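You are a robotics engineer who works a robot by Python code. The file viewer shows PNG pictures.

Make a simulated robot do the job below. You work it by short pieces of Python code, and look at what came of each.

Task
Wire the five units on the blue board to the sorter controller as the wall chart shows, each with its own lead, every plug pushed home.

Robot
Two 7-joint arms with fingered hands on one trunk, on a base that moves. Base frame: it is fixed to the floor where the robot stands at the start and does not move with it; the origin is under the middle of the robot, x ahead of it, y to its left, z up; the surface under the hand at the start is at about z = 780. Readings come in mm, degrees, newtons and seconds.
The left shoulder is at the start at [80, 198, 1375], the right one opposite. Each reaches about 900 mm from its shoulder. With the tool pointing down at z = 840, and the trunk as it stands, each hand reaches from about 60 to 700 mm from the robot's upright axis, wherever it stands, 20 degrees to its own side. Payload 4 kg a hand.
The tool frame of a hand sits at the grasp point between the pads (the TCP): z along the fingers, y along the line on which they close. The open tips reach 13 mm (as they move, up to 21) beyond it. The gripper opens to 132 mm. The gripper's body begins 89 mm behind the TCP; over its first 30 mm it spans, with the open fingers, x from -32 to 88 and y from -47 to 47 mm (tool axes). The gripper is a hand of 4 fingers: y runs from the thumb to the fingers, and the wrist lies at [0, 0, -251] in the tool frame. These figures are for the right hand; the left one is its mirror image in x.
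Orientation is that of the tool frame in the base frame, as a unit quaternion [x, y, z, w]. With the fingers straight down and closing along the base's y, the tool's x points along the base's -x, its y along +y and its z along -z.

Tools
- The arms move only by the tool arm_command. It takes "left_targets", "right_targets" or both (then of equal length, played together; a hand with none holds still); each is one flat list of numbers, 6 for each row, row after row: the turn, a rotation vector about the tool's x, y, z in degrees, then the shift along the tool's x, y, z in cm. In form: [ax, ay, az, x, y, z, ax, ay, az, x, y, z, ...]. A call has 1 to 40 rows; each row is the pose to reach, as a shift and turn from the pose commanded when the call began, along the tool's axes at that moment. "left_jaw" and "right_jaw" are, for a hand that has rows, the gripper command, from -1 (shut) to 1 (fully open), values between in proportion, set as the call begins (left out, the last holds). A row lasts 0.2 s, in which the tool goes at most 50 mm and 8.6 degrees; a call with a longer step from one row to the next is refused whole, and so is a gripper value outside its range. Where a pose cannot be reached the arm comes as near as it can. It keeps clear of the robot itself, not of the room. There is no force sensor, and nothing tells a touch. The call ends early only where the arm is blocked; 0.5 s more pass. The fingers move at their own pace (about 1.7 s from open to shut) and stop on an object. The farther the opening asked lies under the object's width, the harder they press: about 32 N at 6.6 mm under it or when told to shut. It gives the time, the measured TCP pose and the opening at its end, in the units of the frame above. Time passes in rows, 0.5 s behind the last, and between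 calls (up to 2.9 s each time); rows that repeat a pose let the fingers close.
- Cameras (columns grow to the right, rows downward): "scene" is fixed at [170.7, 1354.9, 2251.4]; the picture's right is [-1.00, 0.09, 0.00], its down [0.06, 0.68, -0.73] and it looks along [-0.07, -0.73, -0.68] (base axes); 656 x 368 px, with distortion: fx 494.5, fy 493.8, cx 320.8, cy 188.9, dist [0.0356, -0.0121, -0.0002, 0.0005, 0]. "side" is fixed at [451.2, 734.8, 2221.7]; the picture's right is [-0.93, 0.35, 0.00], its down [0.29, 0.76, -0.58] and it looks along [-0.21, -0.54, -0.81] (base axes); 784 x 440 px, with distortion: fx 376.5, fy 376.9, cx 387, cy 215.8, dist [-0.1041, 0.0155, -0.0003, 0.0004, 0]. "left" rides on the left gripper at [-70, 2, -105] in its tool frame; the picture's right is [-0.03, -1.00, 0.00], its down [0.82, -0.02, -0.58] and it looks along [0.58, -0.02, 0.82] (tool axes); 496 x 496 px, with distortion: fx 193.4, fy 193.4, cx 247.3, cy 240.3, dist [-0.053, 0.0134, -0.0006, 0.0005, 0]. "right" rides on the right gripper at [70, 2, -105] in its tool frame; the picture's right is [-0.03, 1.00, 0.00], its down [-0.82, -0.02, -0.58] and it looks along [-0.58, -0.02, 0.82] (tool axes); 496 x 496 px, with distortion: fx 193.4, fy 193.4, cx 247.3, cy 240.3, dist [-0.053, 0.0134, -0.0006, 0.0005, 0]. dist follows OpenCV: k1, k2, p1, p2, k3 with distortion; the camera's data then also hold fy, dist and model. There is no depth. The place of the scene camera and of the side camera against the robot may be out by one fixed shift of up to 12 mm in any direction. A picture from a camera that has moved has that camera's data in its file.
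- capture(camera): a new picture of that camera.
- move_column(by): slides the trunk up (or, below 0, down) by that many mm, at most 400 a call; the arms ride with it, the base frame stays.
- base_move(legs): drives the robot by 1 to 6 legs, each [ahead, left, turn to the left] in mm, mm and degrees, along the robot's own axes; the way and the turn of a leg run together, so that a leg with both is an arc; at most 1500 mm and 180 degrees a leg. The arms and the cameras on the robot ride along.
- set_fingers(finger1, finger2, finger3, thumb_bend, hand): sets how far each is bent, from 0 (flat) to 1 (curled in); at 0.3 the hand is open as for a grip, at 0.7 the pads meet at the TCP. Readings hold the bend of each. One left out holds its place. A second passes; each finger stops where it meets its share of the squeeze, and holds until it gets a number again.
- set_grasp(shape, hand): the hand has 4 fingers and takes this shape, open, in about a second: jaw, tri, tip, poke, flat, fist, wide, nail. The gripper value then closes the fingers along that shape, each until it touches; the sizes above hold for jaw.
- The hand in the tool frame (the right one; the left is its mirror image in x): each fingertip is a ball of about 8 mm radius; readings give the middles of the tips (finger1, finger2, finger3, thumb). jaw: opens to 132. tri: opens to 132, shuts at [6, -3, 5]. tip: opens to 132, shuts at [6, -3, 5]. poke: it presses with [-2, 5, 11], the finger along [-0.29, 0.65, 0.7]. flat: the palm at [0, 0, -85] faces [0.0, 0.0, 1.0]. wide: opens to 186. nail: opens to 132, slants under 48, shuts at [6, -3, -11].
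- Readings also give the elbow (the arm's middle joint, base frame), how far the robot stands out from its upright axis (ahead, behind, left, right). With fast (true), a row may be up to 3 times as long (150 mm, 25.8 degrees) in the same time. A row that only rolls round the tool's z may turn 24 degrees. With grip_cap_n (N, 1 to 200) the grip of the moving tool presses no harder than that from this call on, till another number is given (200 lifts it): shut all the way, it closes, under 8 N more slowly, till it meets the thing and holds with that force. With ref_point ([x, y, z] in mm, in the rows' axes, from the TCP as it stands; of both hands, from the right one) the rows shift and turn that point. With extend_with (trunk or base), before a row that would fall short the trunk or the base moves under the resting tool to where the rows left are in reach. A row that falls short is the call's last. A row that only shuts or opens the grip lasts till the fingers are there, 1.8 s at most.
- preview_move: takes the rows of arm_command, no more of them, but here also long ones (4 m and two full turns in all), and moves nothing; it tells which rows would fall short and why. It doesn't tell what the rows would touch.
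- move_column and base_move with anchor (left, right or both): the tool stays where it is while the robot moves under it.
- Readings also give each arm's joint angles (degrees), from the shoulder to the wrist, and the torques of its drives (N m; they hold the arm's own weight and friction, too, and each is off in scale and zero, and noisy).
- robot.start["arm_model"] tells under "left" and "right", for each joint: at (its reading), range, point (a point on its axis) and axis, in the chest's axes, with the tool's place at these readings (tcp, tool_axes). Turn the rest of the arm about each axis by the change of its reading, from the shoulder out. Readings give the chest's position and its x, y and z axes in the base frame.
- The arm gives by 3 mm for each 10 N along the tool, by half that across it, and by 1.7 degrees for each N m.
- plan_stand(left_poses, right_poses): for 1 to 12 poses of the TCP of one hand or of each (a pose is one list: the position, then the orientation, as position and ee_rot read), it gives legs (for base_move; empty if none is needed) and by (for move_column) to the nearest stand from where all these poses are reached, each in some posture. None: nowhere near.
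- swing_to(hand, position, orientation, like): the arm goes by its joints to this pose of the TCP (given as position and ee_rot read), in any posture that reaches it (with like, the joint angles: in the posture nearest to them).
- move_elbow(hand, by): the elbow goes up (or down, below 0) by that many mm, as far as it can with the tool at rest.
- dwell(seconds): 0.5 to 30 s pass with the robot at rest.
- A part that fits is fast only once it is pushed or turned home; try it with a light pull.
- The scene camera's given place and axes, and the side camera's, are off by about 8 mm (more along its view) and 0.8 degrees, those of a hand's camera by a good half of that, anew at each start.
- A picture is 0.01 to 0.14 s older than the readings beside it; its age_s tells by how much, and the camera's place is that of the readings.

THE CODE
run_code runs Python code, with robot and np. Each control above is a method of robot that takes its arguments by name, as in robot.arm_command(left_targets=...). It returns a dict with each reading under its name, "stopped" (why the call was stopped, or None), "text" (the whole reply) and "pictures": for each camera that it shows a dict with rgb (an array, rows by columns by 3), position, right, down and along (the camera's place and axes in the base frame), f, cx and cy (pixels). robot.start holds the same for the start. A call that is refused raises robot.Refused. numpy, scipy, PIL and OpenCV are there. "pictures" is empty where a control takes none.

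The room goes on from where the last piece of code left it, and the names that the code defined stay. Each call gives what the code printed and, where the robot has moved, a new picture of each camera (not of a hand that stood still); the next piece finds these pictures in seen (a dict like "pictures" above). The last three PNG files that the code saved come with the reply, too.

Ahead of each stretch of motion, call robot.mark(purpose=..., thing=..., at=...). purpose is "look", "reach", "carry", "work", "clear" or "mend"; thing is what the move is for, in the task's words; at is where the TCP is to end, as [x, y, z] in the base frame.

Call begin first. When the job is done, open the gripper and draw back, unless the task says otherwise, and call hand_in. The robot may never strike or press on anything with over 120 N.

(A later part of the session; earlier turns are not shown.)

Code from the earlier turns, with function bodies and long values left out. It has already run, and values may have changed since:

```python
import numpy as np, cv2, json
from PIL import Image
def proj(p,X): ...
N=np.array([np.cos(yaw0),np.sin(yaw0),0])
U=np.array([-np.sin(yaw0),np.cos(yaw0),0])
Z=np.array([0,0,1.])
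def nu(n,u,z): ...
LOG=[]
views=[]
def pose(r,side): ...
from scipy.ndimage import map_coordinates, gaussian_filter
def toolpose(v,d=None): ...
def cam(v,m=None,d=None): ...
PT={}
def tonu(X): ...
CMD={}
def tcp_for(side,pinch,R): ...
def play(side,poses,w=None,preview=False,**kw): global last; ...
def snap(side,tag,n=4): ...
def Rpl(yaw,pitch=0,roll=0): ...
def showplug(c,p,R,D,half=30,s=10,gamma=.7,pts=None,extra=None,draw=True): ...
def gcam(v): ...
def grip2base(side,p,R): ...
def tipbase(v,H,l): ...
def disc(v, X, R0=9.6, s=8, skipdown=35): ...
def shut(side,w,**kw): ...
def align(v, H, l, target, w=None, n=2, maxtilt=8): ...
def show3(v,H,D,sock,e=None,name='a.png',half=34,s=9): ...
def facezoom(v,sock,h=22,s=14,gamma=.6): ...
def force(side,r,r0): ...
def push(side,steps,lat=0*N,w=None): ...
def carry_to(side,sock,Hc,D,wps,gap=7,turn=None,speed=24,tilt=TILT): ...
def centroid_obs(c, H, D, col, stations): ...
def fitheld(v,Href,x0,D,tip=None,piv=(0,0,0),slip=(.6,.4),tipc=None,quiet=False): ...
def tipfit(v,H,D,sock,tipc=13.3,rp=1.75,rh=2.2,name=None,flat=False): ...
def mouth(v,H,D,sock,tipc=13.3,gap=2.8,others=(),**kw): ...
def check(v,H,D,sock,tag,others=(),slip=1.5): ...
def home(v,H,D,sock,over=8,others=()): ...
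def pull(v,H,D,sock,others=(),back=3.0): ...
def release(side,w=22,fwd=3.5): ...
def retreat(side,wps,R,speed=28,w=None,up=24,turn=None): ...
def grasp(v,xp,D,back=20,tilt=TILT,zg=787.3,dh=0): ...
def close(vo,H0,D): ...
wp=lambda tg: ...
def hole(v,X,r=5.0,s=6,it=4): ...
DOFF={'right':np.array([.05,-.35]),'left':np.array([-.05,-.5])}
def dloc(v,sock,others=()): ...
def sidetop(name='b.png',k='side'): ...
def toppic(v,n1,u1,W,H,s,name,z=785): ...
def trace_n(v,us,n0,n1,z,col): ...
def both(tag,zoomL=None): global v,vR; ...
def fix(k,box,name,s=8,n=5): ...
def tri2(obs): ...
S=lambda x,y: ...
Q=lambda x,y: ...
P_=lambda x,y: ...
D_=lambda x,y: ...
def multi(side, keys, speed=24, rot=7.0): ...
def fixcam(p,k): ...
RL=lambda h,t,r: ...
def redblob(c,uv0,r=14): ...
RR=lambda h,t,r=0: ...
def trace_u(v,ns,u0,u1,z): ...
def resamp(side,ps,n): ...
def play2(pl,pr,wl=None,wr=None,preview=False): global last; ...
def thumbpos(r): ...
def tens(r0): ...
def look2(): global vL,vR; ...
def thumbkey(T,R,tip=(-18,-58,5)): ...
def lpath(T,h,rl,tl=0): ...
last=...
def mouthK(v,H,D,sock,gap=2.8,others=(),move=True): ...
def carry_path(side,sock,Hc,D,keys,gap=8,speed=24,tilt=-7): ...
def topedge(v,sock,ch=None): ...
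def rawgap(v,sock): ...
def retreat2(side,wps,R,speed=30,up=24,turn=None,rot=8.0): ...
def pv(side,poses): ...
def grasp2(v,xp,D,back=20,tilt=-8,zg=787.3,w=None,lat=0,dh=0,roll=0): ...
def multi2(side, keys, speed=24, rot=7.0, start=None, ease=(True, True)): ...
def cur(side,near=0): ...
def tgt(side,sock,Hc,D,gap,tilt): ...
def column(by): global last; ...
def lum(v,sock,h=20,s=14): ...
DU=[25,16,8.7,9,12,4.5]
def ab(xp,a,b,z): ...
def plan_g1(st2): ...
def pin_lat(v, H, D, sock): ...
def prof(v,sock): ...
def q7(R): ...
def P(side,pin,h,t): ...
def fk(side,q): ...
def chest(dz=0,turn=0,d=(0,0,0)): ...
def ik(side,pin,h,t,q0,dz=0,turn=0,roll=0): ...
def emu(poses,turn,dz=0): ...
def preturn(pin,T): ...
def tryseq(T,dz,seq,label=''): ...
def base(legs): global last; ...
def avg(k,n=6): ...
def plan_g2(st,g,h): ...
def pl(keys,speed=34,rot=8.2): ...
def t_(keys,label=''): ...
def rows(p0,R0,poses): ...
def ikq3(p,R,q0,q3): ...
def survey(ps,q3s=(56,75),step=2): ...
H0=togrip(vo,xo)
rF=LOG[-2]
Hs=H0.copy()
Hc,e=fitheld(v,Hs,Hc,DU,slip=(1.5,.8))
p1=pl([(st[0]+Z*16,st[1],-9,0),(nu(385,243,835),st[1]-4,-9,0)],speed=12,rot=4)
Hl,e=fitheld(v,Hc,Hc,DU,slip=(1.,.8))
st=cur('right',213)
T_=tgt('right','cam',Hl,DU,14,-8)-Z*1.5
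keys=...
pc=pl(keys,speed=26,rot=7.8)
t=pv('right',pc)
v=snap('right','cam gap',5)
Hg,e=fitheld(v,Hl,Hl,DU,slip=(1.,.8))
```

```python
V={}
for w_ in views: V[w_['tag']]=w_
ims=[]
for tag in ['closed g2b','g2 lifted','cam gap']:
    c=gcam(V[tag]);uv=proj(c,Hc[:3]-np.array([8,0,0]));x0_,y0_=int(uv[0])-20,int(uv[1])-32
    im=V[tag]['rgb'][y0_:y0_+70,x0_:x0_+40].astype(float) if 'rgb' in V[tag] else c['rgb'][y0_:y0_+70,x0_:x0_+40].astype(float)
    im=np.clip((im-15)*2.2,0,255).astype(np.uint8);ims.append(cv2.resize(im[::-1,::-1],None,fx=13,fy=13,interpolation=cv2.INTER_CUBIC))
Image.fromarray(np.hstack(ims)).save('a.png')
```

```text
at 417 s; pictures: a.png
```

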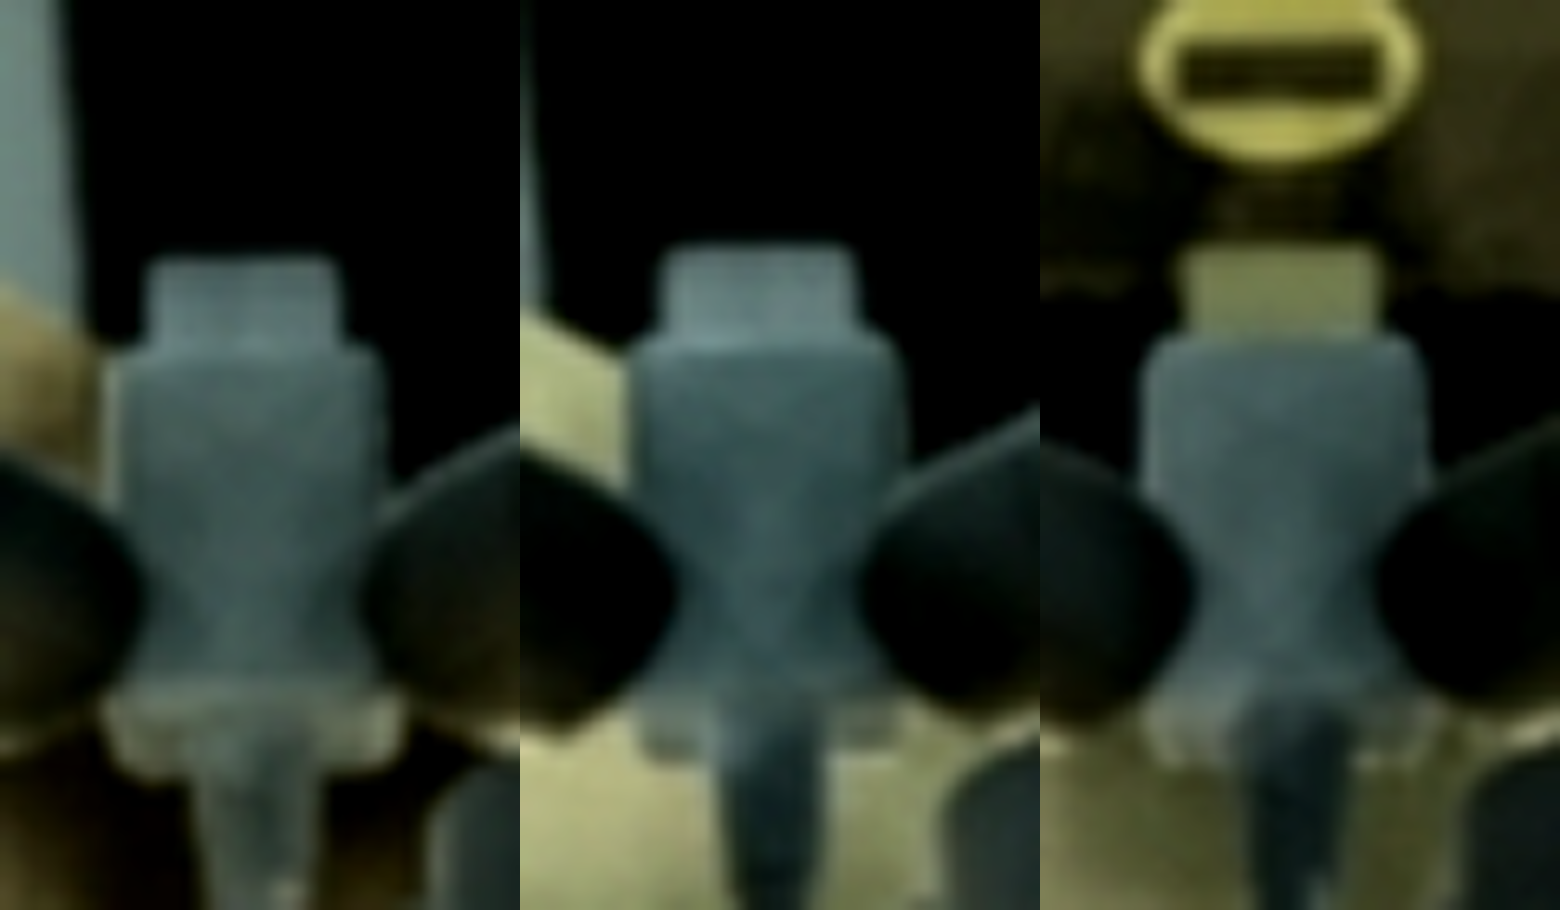

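```python
print({k:tonu(p_).round(1).tolist() for k,p_ in PT.items()},DOFF)
uvh=hole(v,PT['cam'],r=8);uvd,rad,n_=disc(v,PT['cam']);print(uvh,uvd,rad,n_,proj(cam(v),PT['cam']))
dloc(v,'cam');print(v['d'])
Image.fromarray(facezoom(v,'cam')).save('a.png')
```

```text
{'C': [725.9, 161.5, 829.1], 'D': [725.9, 121.5, 829.1], 'E': [725.9, 81.5, 829.1], 'F': [725.9, 41.5, 829.1], 'G': [725.9, 1.5, 829.1], 'cam': [726.5, -103.2, 828.6], 'beam': [726.4, -198.5, 828.7], 'servo': [725.6, -293.5, 829.0], '_LE': [725.6, 82.9, 851.7], '_LF': [725.8, 42.7, 852.0], '_LG': [725.8, 1.8, 852.3], '_txt': [726.0, 57.4, 803.8], 'tg1': [636.4, -52.5, 786.2], 'tg2': [614.6, -5.6, 787.5], 'tk1': [549.7, 82.6, 787.0], 'tk2': [482.2, 79.4, 784.3], 'tr1': [545.2, -208.4, 787.9], 'tr2': [484.6, -192.7, 784.1], 'tc1': [548.0, 56.1, 782.7], 'tc2': [535.8, -104.5, 782.8], 'tc3': [486.3, -73.8, 782.8], 'tc4': [485.3, -129.8, 783.3], 'tc5': [538.9, -174.1, 783.7], 'tc6': [564.6, 36.4, 783.2], '_txt2': [726.4, 49.5, 803.6], 'xa': [550.9, -39.2, 781.9], 'xb': [536.1, -45.5, 785.7], 'xc': [536.2, -76.8, 782.3], 'xd': [539.4, -103.2, 784.6], 'B': [725.9, 201.6, 829.2], 'A': [725.9, 241.5, 829.1], 'belt': [725.6, 381.2, 829.4], 'pw': [725.4, 516.1, 828.8]} {'right': array([ 0.05, -0.35]), 'left': array([-0.05, -0.5 ])}
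[252.07404472 294.76472774] [251.98857023 295.08497158] 10.847409807377765 36 [252.1366124  294.63901258]
loc [-0.05  0.07 -0.05] {'cam': [0.02, -0.01]}
disc r 10.85 n 36
[-0.03891604  0.07749278 -0.04531748  0.00024872  0.00074805  0.00106302]
at 417 s; pictures: a.png
```

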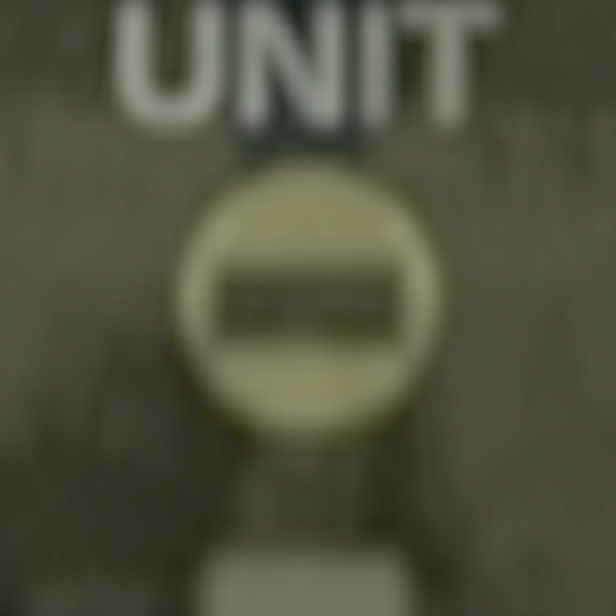

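```python
PT['cam']=nu(726.0,-103.2,829.0);dloc(v,'cam')
def vedges(v,H,D):
    c=gcam(v);R=Rpl(*H[3:]);im=c['rgb'].astype(float);out={}
    for nm,X,ys in (('nose',(D[3],D[5]/2),np.arange(-4,4.1,.5)),('front',(0,D[2]/2),np.arange(-4,4.1,.5)),('rearbot',(-D[0],-D[2]/2),np.r_[np.arange(-6.5,-4.9,.5),np.arange(5,6.6,.5)])):
        uv=proj(c,H[:3]+np.c_[np.full(len(ys),X[0]),ys,np.full(len(ys),X[1])]@R.T);ts=np.arange(-2.5,2.51,.05)
        pr=np.stack([np.mean([map_coordinates(im[...,k],[q[1]+ts,q[0]+0*ts],order=3) for q in uv],0) for k in range(3)],1)
        gg=np.linalg.norm(np.gradient(gaussian_filter(pr,(4,0),mode='nearest'),axis=0),axis=1);j=gg.argmax()
        out[nm]=(round(uv[:,1].mean()+ts[j],2),round(ts[j],2),round(gg[j]*20))
    return out
Ht=np.r_[0,0.75,0,0.7,8.7,0.2];l_=np.array([-18.0,0,4.0]);o=-Rpl(*Ht[3:])@l_;Ht[0]=o[0];Ht[2]=o[2];print(Ht)
for tag in ['open at plug','closed g2','closed g2b','g2 lifted','cam gap']: print(tag,vedges(V[tag],Ht,DU))
print(H0,vedges(V['open at plug'],H0,DU))
for lbl,d in (('x+1',[1,0,0,0,0,0]),('z+1',[0,0,1,0,0,0])):
    print(lbl,[round((proj(gcam(v),(Ht+d)[:3]+Rpl(*Ht[3:])@X)-proj(gcam(v),Ht[:3]+Rpl(*Ht[3:])@X))[1],2) for X in ([9,0,2.25],[0,0,4.35],[-25,0,-4.35])])
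H2=Ht.copy();H2[4]+=2;H2[:3]=-Rpl(*H2[3:])@l_+[0,.75,0]
print('pitch+2',[round((proj(gcam(v),H2[:3]+Rpl(*H2[3:])@X)-proj(gcam(v),Ht[:3]+Rpl(*Ht[3:])@X))[1],2) for X in ([9,0,2.25],[0,0,4.35],[-25,0,-4.35])])
print(pin_lat(v,Hg,DU,'cam'))
```

```text
loc [-0.08  0.1  -0.08] {'cam': [0.02, -0.02]}
disc r 10.81 n 36
[18.39638593  0.75       -1.23125669  0.7         8.7         0.2       ]
open at plug {'nose': (np.float64(279.11), np.float64(-1.45), 40), 'front': (np.float64(272.56), np.float64(-0.65), 11), 'rearbot': (np.float64(239.32), np.float64(-0.95), 19)}
closed g2 {'nose': (np.float64(279.36), np.float64(-1.2), 39), 'front': (np.float64(273.26), np.float64(0.05), 5), 'rearbot': (np.float64(239.52), np.float64(-0.75), 28)}
closed g2b {'nose': (np.float64(280.76), np.float64(0.2), 47), 'front': (np.float64(272.71), np.float64(-0.5), 10), 'rearbot': (np.float64(240.77), np.float64(0.5), 36)}
g2 lifted {'nose': (np.float64(281.66), np.float64(1.1), 53), 'front': (np.float64(273.51), np.float64(0.3), 20), 'rearbot': (np.float64(242.17), np.float64(1.9), 30)}
cam gap {'nose': (np.float64(281.51), np.float64(0.95), 39), 'front': (np.float64(274.31), np.float64(1.1), 11), 'rearbot': (np.float64(241.37), np.float64(1.1), 15)}
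[17.84422016 -1.0992563  -1.601826   -0.31537014  8.79974184  0.2766134 ] {'nose': (np.float64(279.1), np.float64(-0.7), 39), 'front': (np.float64(272.56), np.float64(0.15), 12), 'rearbot': (np.float64(239.33), np.float64(-0.1), 23)}
x+1 [np.float64(0.83), np.float64(0.89), np.float64(1.05)]
z+1 [np.float64(0.9), np.float64(0.9), np.float64(0.75)]
pitch+2 [np.float64(0.76), np.float64(0.44), np.float64(0.2)]
(np.float64(0.1), np.float64(12.2))
at 417 s; pictures: none, as the robot has not moved
```

```python
Hm=np.array([19.55,0.8,-0.7,0.4,9.7,0.2]);print(vedges(v,Hm,DU),pin_lat(v,Hm,DU,'cam'))
print('now',tonu(tipbase(v,Hm,9)-PT['cam']).round(2))
align(v,Hm,9,PT['cam']-N*2.5,n=2,maxtilt=8.5)
v=snap('right','cam mouth',6);dloc(v,'cam')
print('tip-sock',tonu(tipbase(v,Hm,9)-PT['cam']).round(2),vedges(v,Hm,DU),pin_lat(v,Hm,DU,'cam'),'seen-cmd',tonu(toolpose(v)[0]-CMD['right'][0]).round(2))
show3(v,Hm,DU,'cam');Image.fromarray(facezoom(v,'cam')).save('b.png')
```

```text
{'nose': (np.float64(281.53), np.float64(-0.55), 39), 'front': (np.float64(274.29), np.float64(-0.35), 10), 'rearbot': (np.float64(241.36), np.float64(-0.35), 16)} (np.float64(-0.05), np.float64(12.3))
now [-13.18   0.28  -2.88]
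plug yaw 0.3 pitch 1.3 -> tilt by -0.1
t=418.0 stop=None right pinch nu=[ 695.82 -104.16  831.66] head=-8.27 zax=[-0.1441  0.003  -0.9896] w=2.5 meas-cmd=[ 0.52 -0.22 -0.8 ] rot=[-0.01 -0.22 -0.2 ]
  tips [[18.3, 6.9, 4.8], [-18.2, 13.9, 4.3], [-17.3, -11.9, 4.8], [18.5, -2.2, 3.7]] bend [0.71, 0.67, 0.68, 0.7]
  q [36.2, -5.6, 29.9, 73.9, 128.1, 135.2, 28.8] tau [-0.64, 9.01, 10.26, 7.04, -0.15, -0.07, 0.05] chest z 1385.7
loc [-0.68  0.93 -0.54] {'cam': [0.14, -0.17]}
disc r 10.46 n 34
tip-sock [-2.08  0.42 -1.02] {'nose': (np.float64(281.58), np.float64(-0.5), 41), 'front': (np.float64(274.44), np.float64(-0.2), 14), 'rearbot': (np.float64(241.31), np.float64(-0.4), 25)} (np.float64(-0.0), np.float64(12.4)) seen-cmd [ 0.38  0.62 -1.16]
at 418 s; pictures: scene, right, side, a.png, b.png
```

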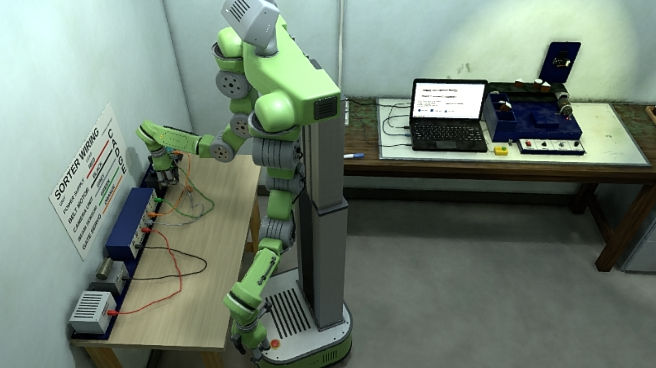

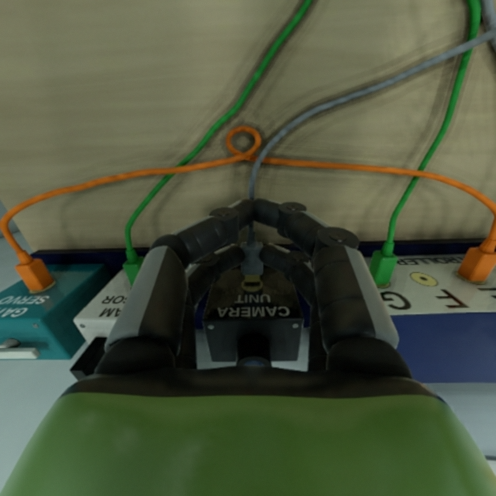

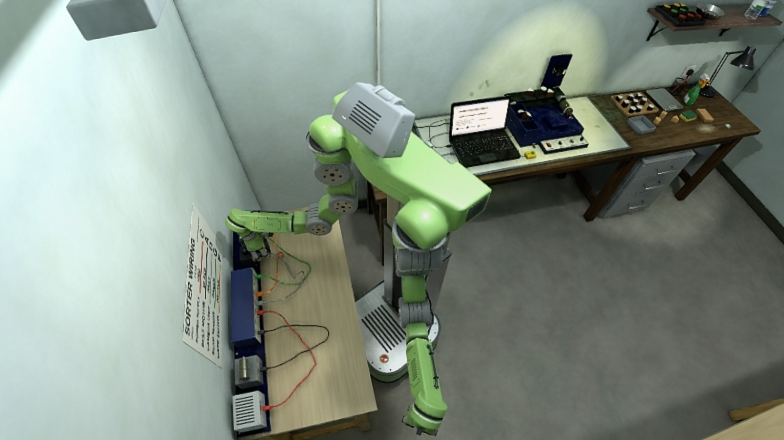

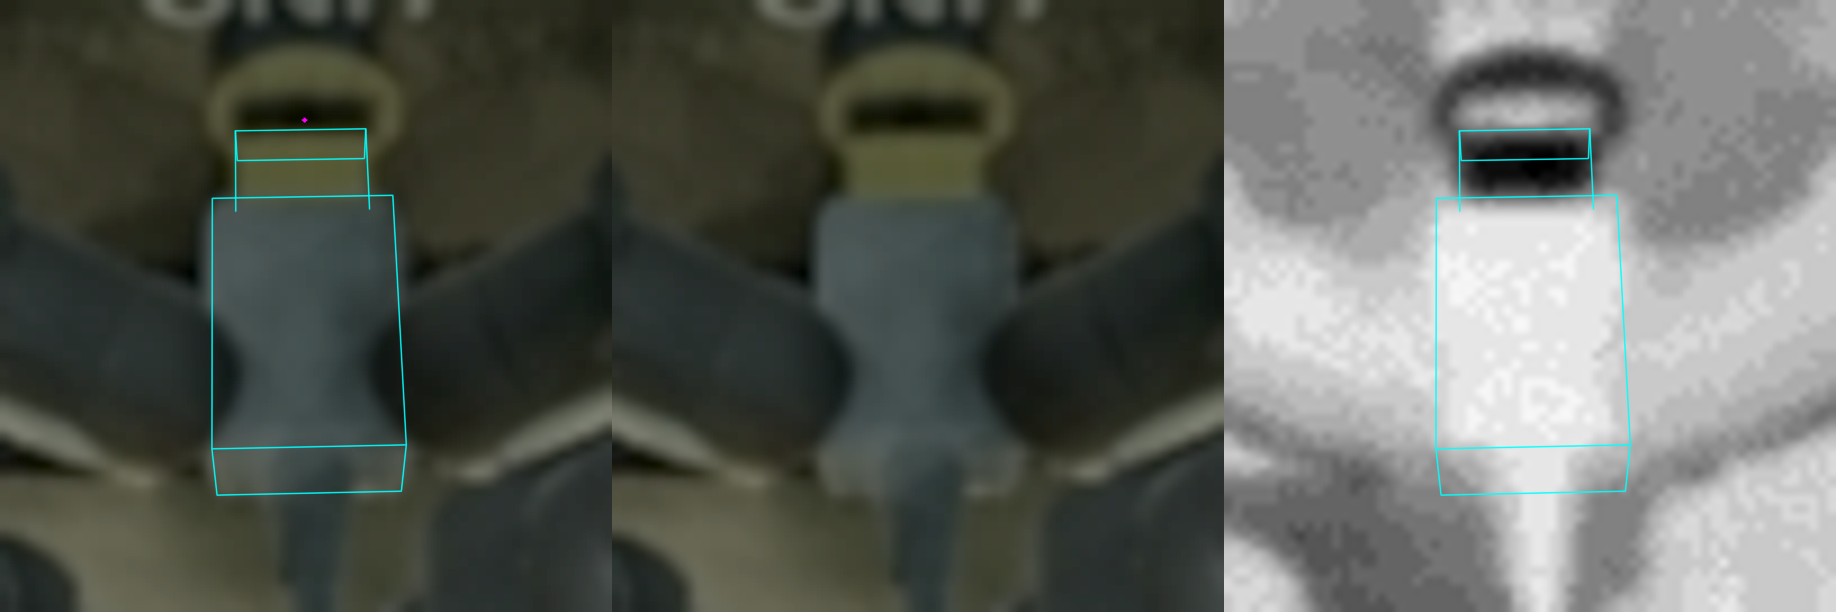

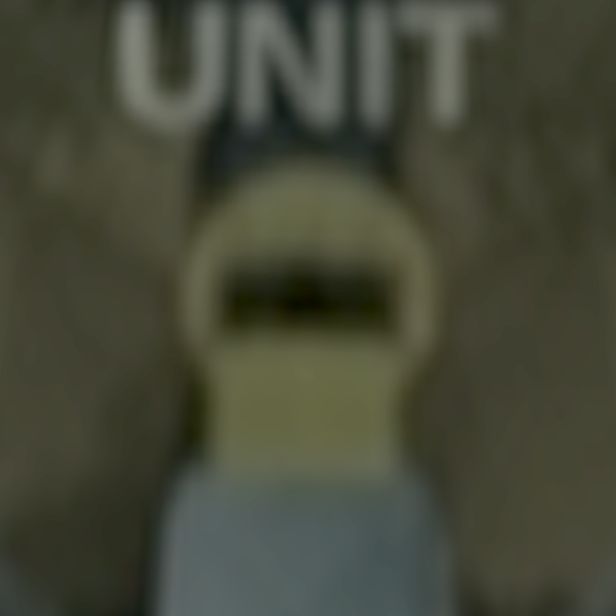

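```python
robot.mark(purpose='work',thing='grey plug into the camera unit',at=(CMD['right'][0]+N*11.5).tolist())
R0_=last
push('right',(0.8,3.4,6.2),lat=-U*0.35+Z*1.15)
def chk(tag):
    v=snap('right',tag,5);dloc(v,'cam')
    print(tag,'face-sock',tonu(tipbase(v,Hm,0)-PT['cam']).round(2),vedges(v,Hm,DU),'seen-cmd',tonu(toolpose(v)[0]-CMD['right'][0]).round(2),'F',force('right',last,R0_),'prof',prof(v,'cam'))
    Image.fromarray(np.hstack([showplug(gcam(v),Hm[:3],Rpl(*Hm[3:]),DU,34,9,draw=False)[:612],facezoom(v,'cam')[:612]])).save('a.png');return v
v=chk('in')
```

```text
t=418.9 stop=None right pinch nu=[ 699.11 -104.62  834.16] head=-8.27 zax=[-0.1441  0.003  -0.9896] w=2.5 meas-cmd=[-2.39 -0.34  0.55] rot=[-0.01 -0.22 -0.2 ]
  tips [[18.3, 6.9, 4.8], [-18.2, 13.9, 4.3], [-17.3, -11.9, 4.8], [18.5, -2.2, 3.7]] bend [0.71, 0.67, 0.68, 0.7]
  q [36.1, -4.8, 29.9, 73.1, 127.8, 135.5, 28.7] tau [-1.33, 11.54, 10.97, 7.33, -0.1, -0.45, 0.11] chest z 1385.7
loc [-1.72 -0.55 -0.86] {'cam': [-0.09, -0.24]}
disc r 8.93 n 36
in face-sock [-8.76 -0.86  0.87] {'nose': (np.float64(279.93), np.float64(-2.15), 26), 'front': (np.float64(273.89), np.float64(-0.75), 14), 'rearbot': (np.float64(241.26), np.float64(-0.45), 37)} seen-cmd [-3.49 -0.38 -0.18] F [ 3.5 -1.8 -1.4] prof (np.float64(10.7), np.float64(16.6))
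at 419 s; pictures: scene, right, side, a.png
```

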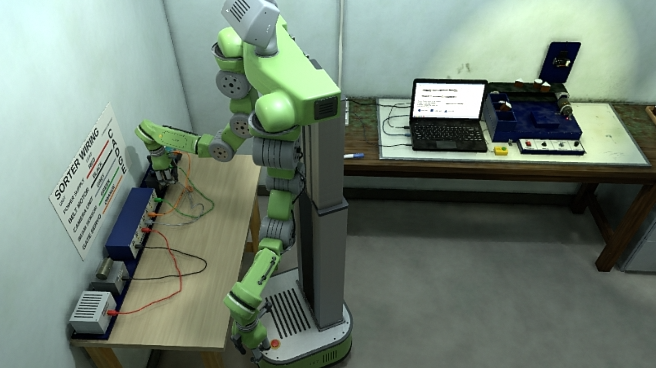

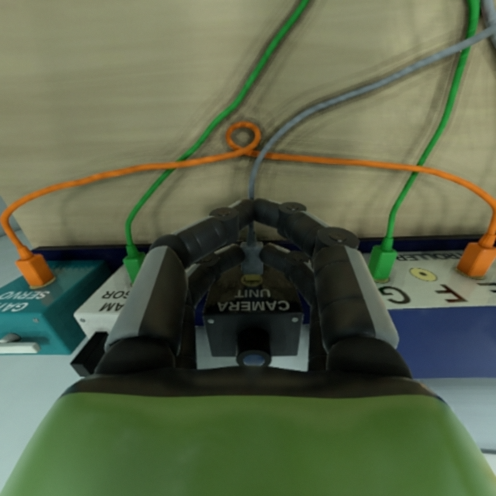

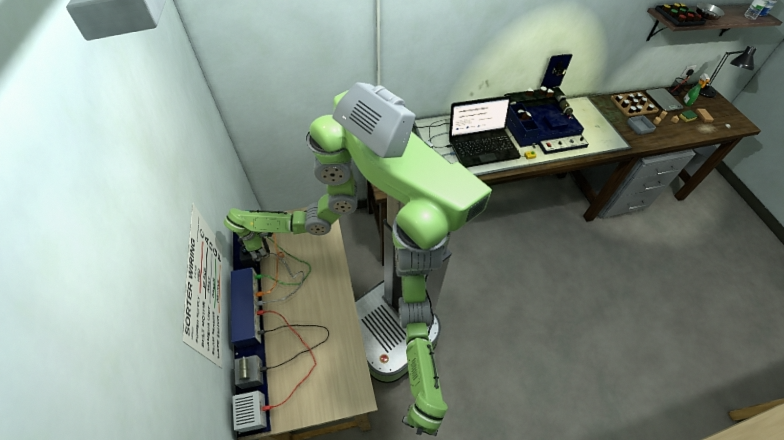

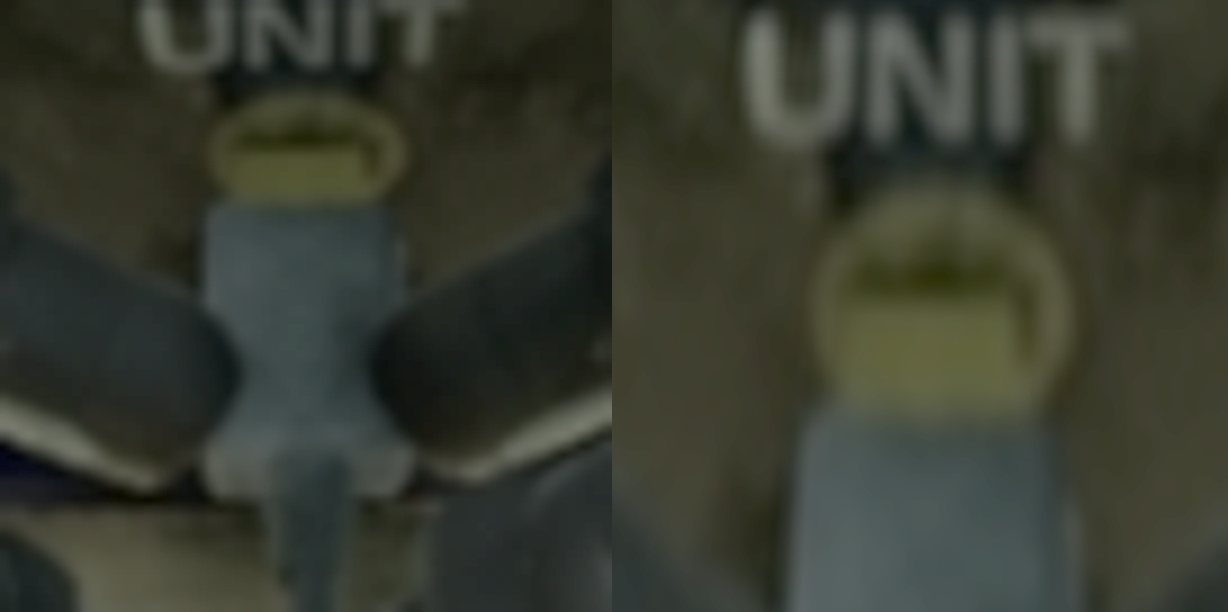

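```python
tags=[w_['tag'] for w_ in views];iD=max(i for i,t in enumerate(tags) if t=='D released');print(tags[iD-9:iD+1])
ims=[facezoom(views[i],'D',h=16,s=12) for i in range(iD-7,iD-3)]
v['d']=np.zeros(6)
ims2=[facezoom(w_,'cam',h=16,s=12) for w_ in (V['cam gap'],views[-2],v,v)]
def enh(im): 
    im=im.astype(float);lo,hi=np.percentile(im,1),np.percentile(im,99.7);return np.clip((im-lo)/(hi-lo)*255,0,255).astype(np.uint8)
v8=snap('right','in b',12);ims2[3]=facezoom(v8,'cam',h=16,s=12)
Image.fromarray(np.vstack([np.hstack([enh(i) for i in ims]),np.hstack([enh(i) for i in ims2])])).save('a.png')
for r_ in LOG:
    if 345<r_['clock']<353: print(r_['clock'],tonu(grip2base('left',*pose(r_,'left'))[0]).round(2))
print(tonu(grip2base('right',*toolpose(v))[0]),tonu(grip2base('right',*toolpose(v8))[0]))
```

```text
['g1 lifted', 'D gap', 'D mouth', 'in', 'in2', 'home', 'home2', 'pull', 'pull2', 'D released']
345.5 [687.94 122.27 833.03]
346.6 [695.32 123.11 831.79]
348.0 [699.8  124.93 832.86]
348.7 [703.71 123.64 830.96]
349.6 [708.98 124.   832.59]
350.2 [709.37 123.92 832.56]
351.0 [707.91 123.52 831.96]
351.6 [706.28 124.49 832.6 ]
352.0 [706.46 124.52 832.86]
[ 699.70907585 -104.11147948  834.25838605] [ 699.70907585 -104.11147948  834.25838605]
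at 419 s; pictures: a.png
```

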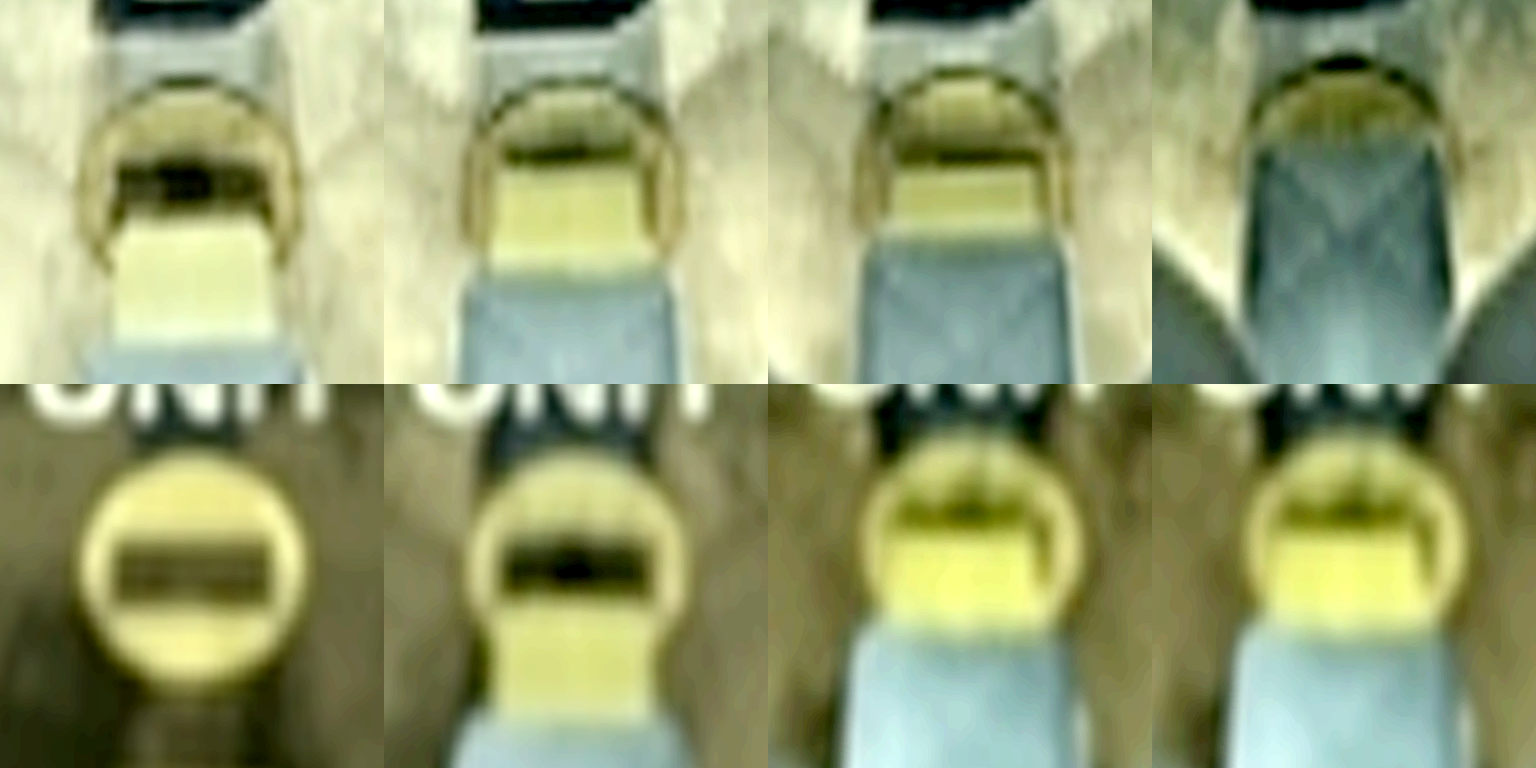

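```python
push('right',(0.2,1.8,4.0),lat=-U*1.1+Z*0.2)
def chk(tag,n=6):
    v=snap('right',tag,n)
    print(tag,'face-sock',tonu(tipbase(v,Hm,0)-PT['cam']).round(2),vedges(v,Hm,DU),'seen-cmd',tonu(toolpose(v)[0]-CMD['right'][0]).round(2),'F',force('right',last,R0_),'prof',prof(v,'cam'))
    Image.fromarray(np.hstack([showplug(gcam(v),Hm[:3],Rpl(*Hm[3:]),DU,34,9,draw=False)[:576],enh(facezoom(v,'cam',h=18,s=16))[:576]])).save('a.png');return v
v=chk('in2')
```

```text
t=419.6 stop=None right pinch nu=[ 700.96 -104.3   833.69] head=-8.04 zax=[-0.148   0.0025 -0.989 ] w=2.5 meas-cmd=[-4.5   1.02 -0.05] rot=[-0.01  0.01  0.03]
  tips [[18.3, 6.9, 4.8], [-18.2, 13.9, 4.3], [-17.3, -11.9, 4.8], [18.5, -2.2, 3.7]] bend [0.71, 0.67, 0.69, 0.7]
  q [36.1, -4.1, 29.6, 72.5, 128.0, 135.2, 28.8] tau [-1.08, 13.36, 12.01, 7.92, 0.07, -0.94, 0.17] chest z 1385.2
in2 face-sock [-5.84 -0.51  0.49] {'nose': (np.float64(284.28), np.float64(2.2), 21), 'front': (np.float64(273.99), np.float64(-0.65), 19), 'rearbot': (np.float64(241.06), np.float64(-0.65), 47)} seen-cmd [-4.55  1.   -0.7 ] F [ 7.  -3.8 -2.7] prof (np.float64(12.2), np.float64(16.1))
at 420 s; pictures: scene, side, a.png
```

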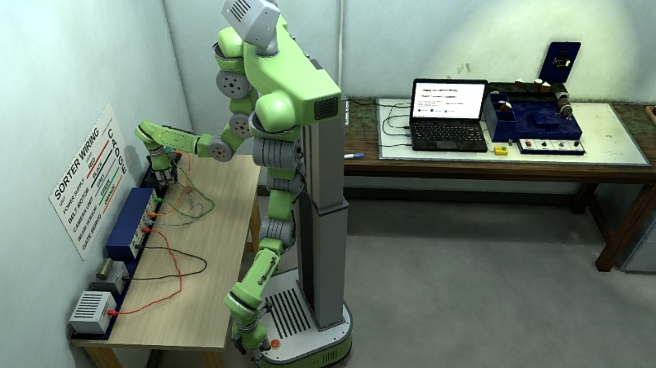

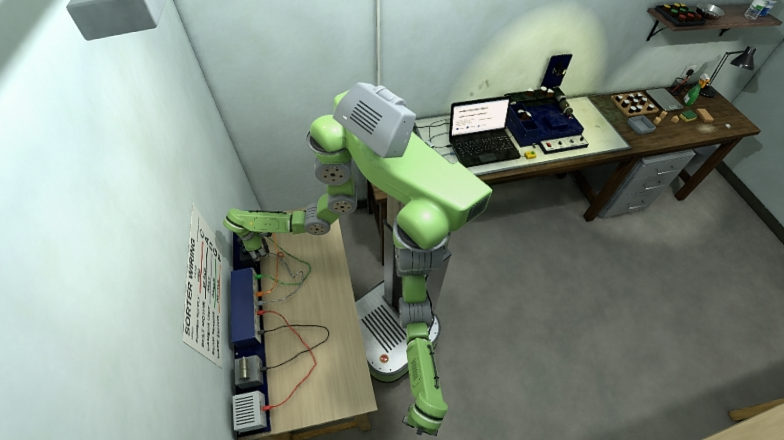

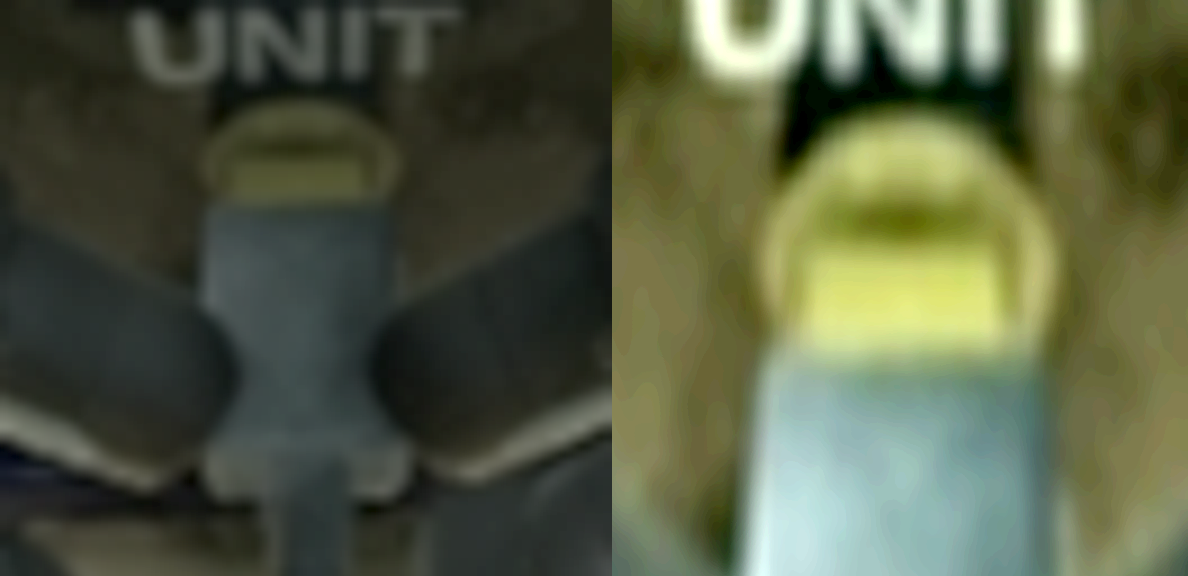

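```python
push('right',(2.5,5,7.5,10,11.6),lat=Z*0.6)
v=chk('home')
```

```text
t=420.9 stop=None right pinch nu=[ 707.7  -103.08  832.18] head=-8.39 zax=[-0.1542  0.0046 -0.988 ] w=2.5 meas-cmd=[-9.32  2.34 -2.05] rot=[ 0.06  0.37 -0.33]
  tips [[18.3, 6.9, 4.8], [-18.2, 13.9, 4.3], [-17.3, -11.9, 4.8], [18.5, -2.2, 3.7]] bend [0.71, 0.67, 0.68, 0.7]
  q [35.9, -1.7, 28.6, 70.3, 128.3, 134.9, 29.4] tau [-2.47, 19.93, 17.09, 11.0, 0.65, -2.08, 0.08] chest z 1385.6
home face-sock [0.81 0.36 0.17] {'nose': (np.float64(280.48), np.float64(-1.6), 18), 'front': (np.float64(276.84), np.float64(2.2), 11), 'rearbot': (np.float64(239.81), np.float64(-1.9), 38)} seen-cmd [-9.42  1.97 -1.34] F [17.5 -8.3 -1.3] prof (np.float64(10.7), np.float64(7.4))
at 421 s; pictures: scene, right, side, a.png
```

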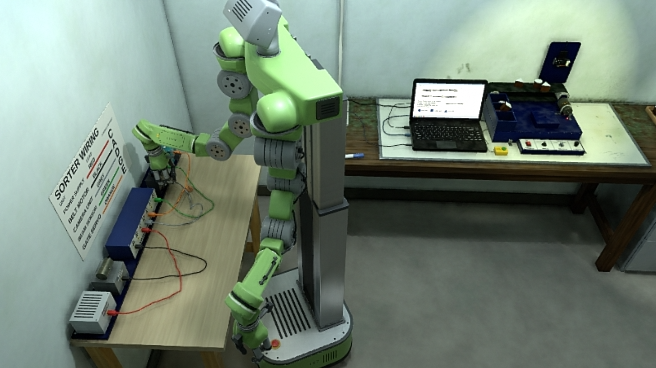

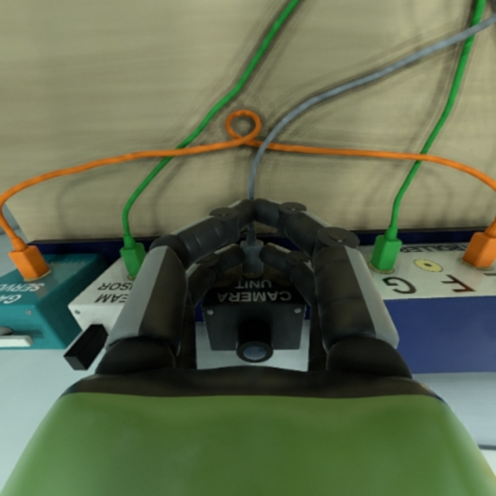

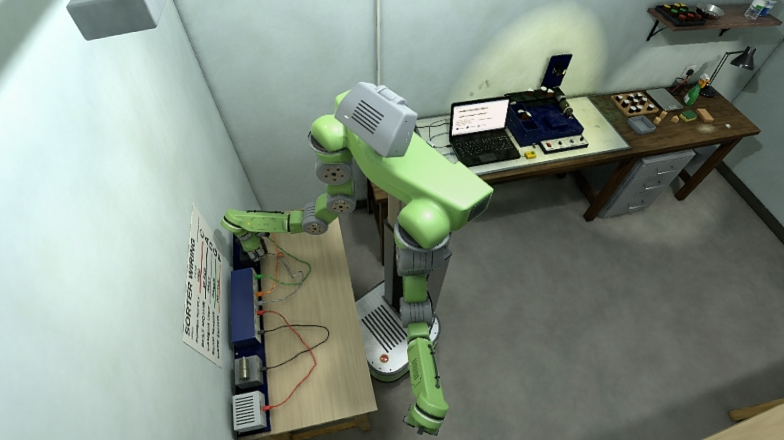

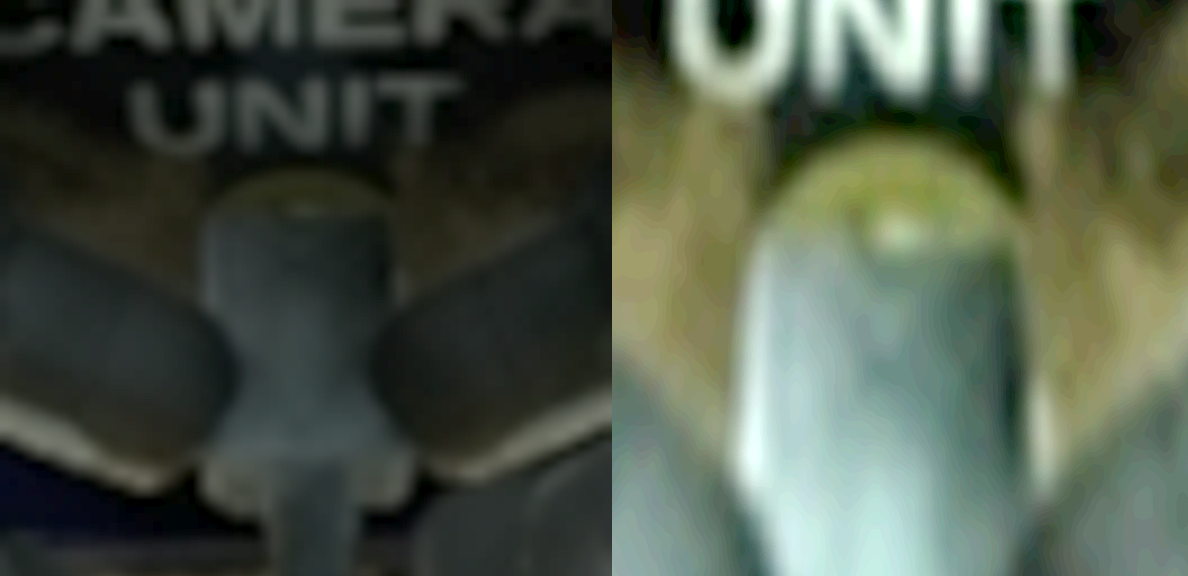

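```python
vh=v
push('right',(1.7,))
v=chk('home2',10)
Image.fromarray(np.hstack([enh(facezoom(w_,s_,h=16,s=16)) for w_,s_ in ((vh,'cam'),(v,'cam'),(views[iD-3],'D'))])).save('b.png')
```

```text
t=421.1 stop=None right pinch nu=[ 707.88 -102.95  832.08] head=-8.39 zax=[-0.1542  0.0046 -0.988 ] w=2.5 meas-cmd=[-10.83   2.46  -2.15] rot=[ 0.06  0.37 -0.33]
  tips [[18.3, 6.9, 4.8], [-18.2, 13.9, 4.3], [-17.3, -11.9, 4.8], [18.5, -2.2, 3.7]] bend [0.71, 0.67, 0.68, 0.7]
  q [35.8, -1.6, 28.6, 70.3, 128.3, 134.9, 29.5] tau [-3.63, 21.53, 17.39, 11.49, 1.17, -2.08, 0.12] chest z 1385.6
home2 face-sock [1.05 0.5  0.14] {'nose': (np.float64(280.43), np.float64(-1.65), 17), 'front': (np.float64(276.79), np.float64(2.15), 12), 'rearbot': (np.float64(239.66), np.float64(-2.05), 38)} seen-cmd [-10.87   2.13  -1.36] F [21.1 -8.  -2.3] prof (np.float64(10.9), np.float64(7.2))
at 421 s; pictures: scene, side, a.png, b.png
```

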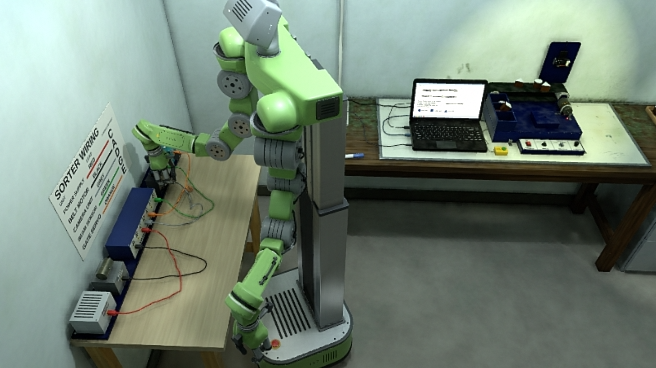

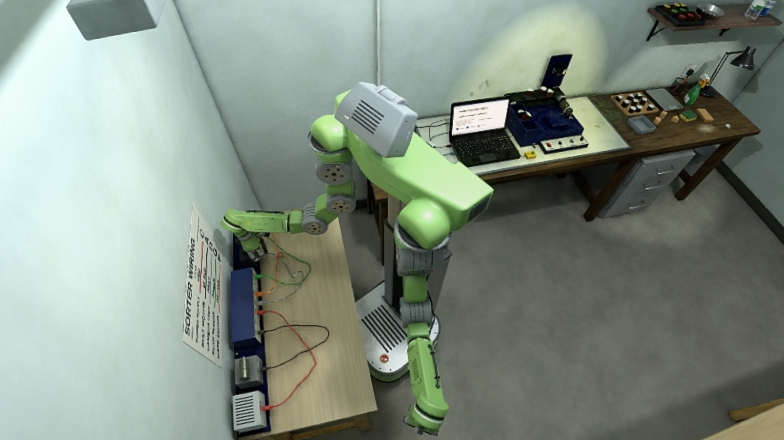

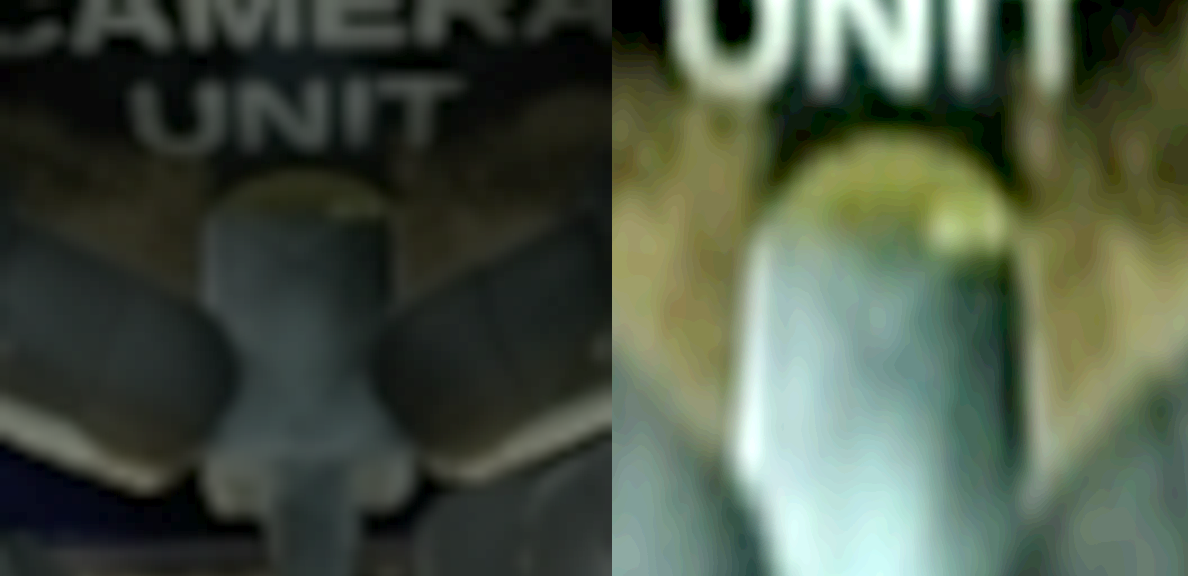

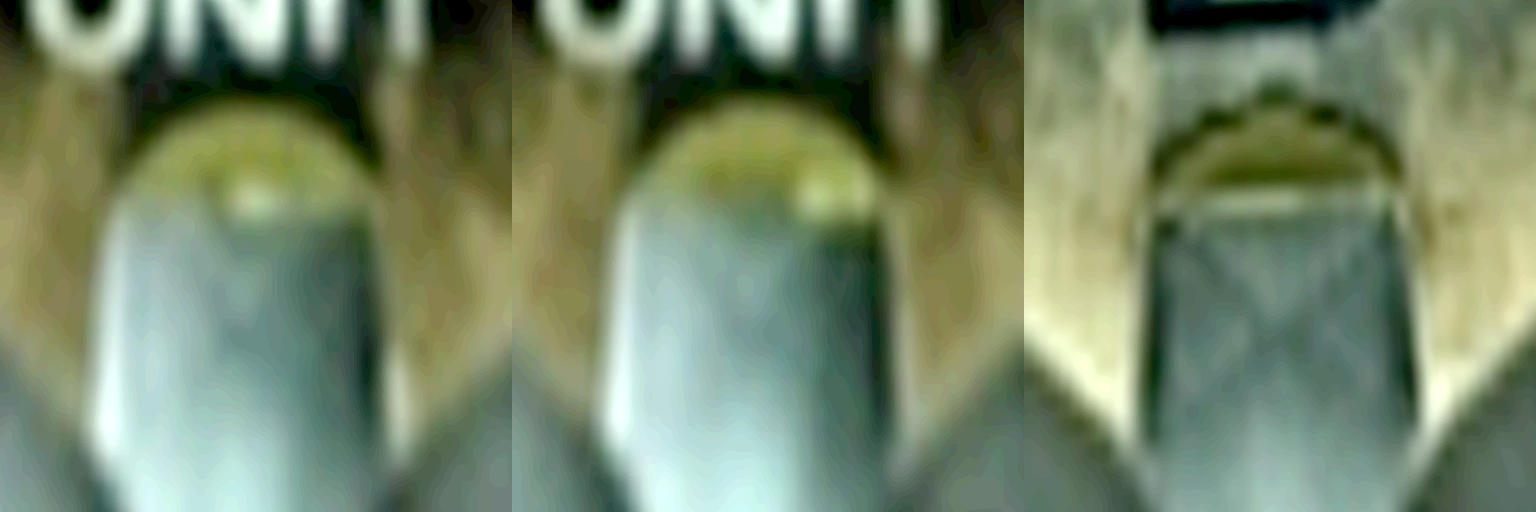

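```python
df=(CMD['right'][0]-pose(last,'right')[0])@N;print(df)
push('right',(-df*.6,-df-5.0),lat=U*0.6)
v=chk('pull',10)
Image.fromarray(np.hstack([enh(facezoom(w_,s_,h=16,s=16)) for w_,s_ in ((vh,'cam'),(v,'cam'),(views[iD-1],'D'))])).save('b.png')
```

```text
10.832928087687039
t=421.9 stop=None right pinch nu=[ 706.33 -103.65  833.32] head=-8.27 zax=[-0.146   0.0029 -0.9893] w=2.5 meas-cmd=[ 3.38  1.14 -1.05] rot=[-0.01 -0.1  -0.2 ]
  tips [[18.3, 6.9, 4.8], [-18.2, 13.9, 4.3], [-17.3, -11.9, 4.8], [18.5, -2.2, 3.7]] bend [0.71, 0.67, 0.68, 0.7]
  q [36.0, -4.1, 29.9, 72.8, 127.8, 135.5, 28.7] tau [-0.19, 7.72, 9.41, 6.59, -0.37, 0.6, 0.06] chest z 1386.9
pull face-sock [-0.53 -0.07  1.41] {'nose': (np.float64(280.68), np.float64(-1.4), 20), 'front': (np.float64(276.89), np.float64(2.25), 8), 'rearbot': (np.float64(241.11), np.float64(-0.6), 47)} seen-cmd [ 3.27  0.88 -0.44] F [-4.9  2.5  3.4] prof (np.float64(10.6), np.float64(7.4))
at 422 s; pictures: scene, left, side, a.png, b.png
```

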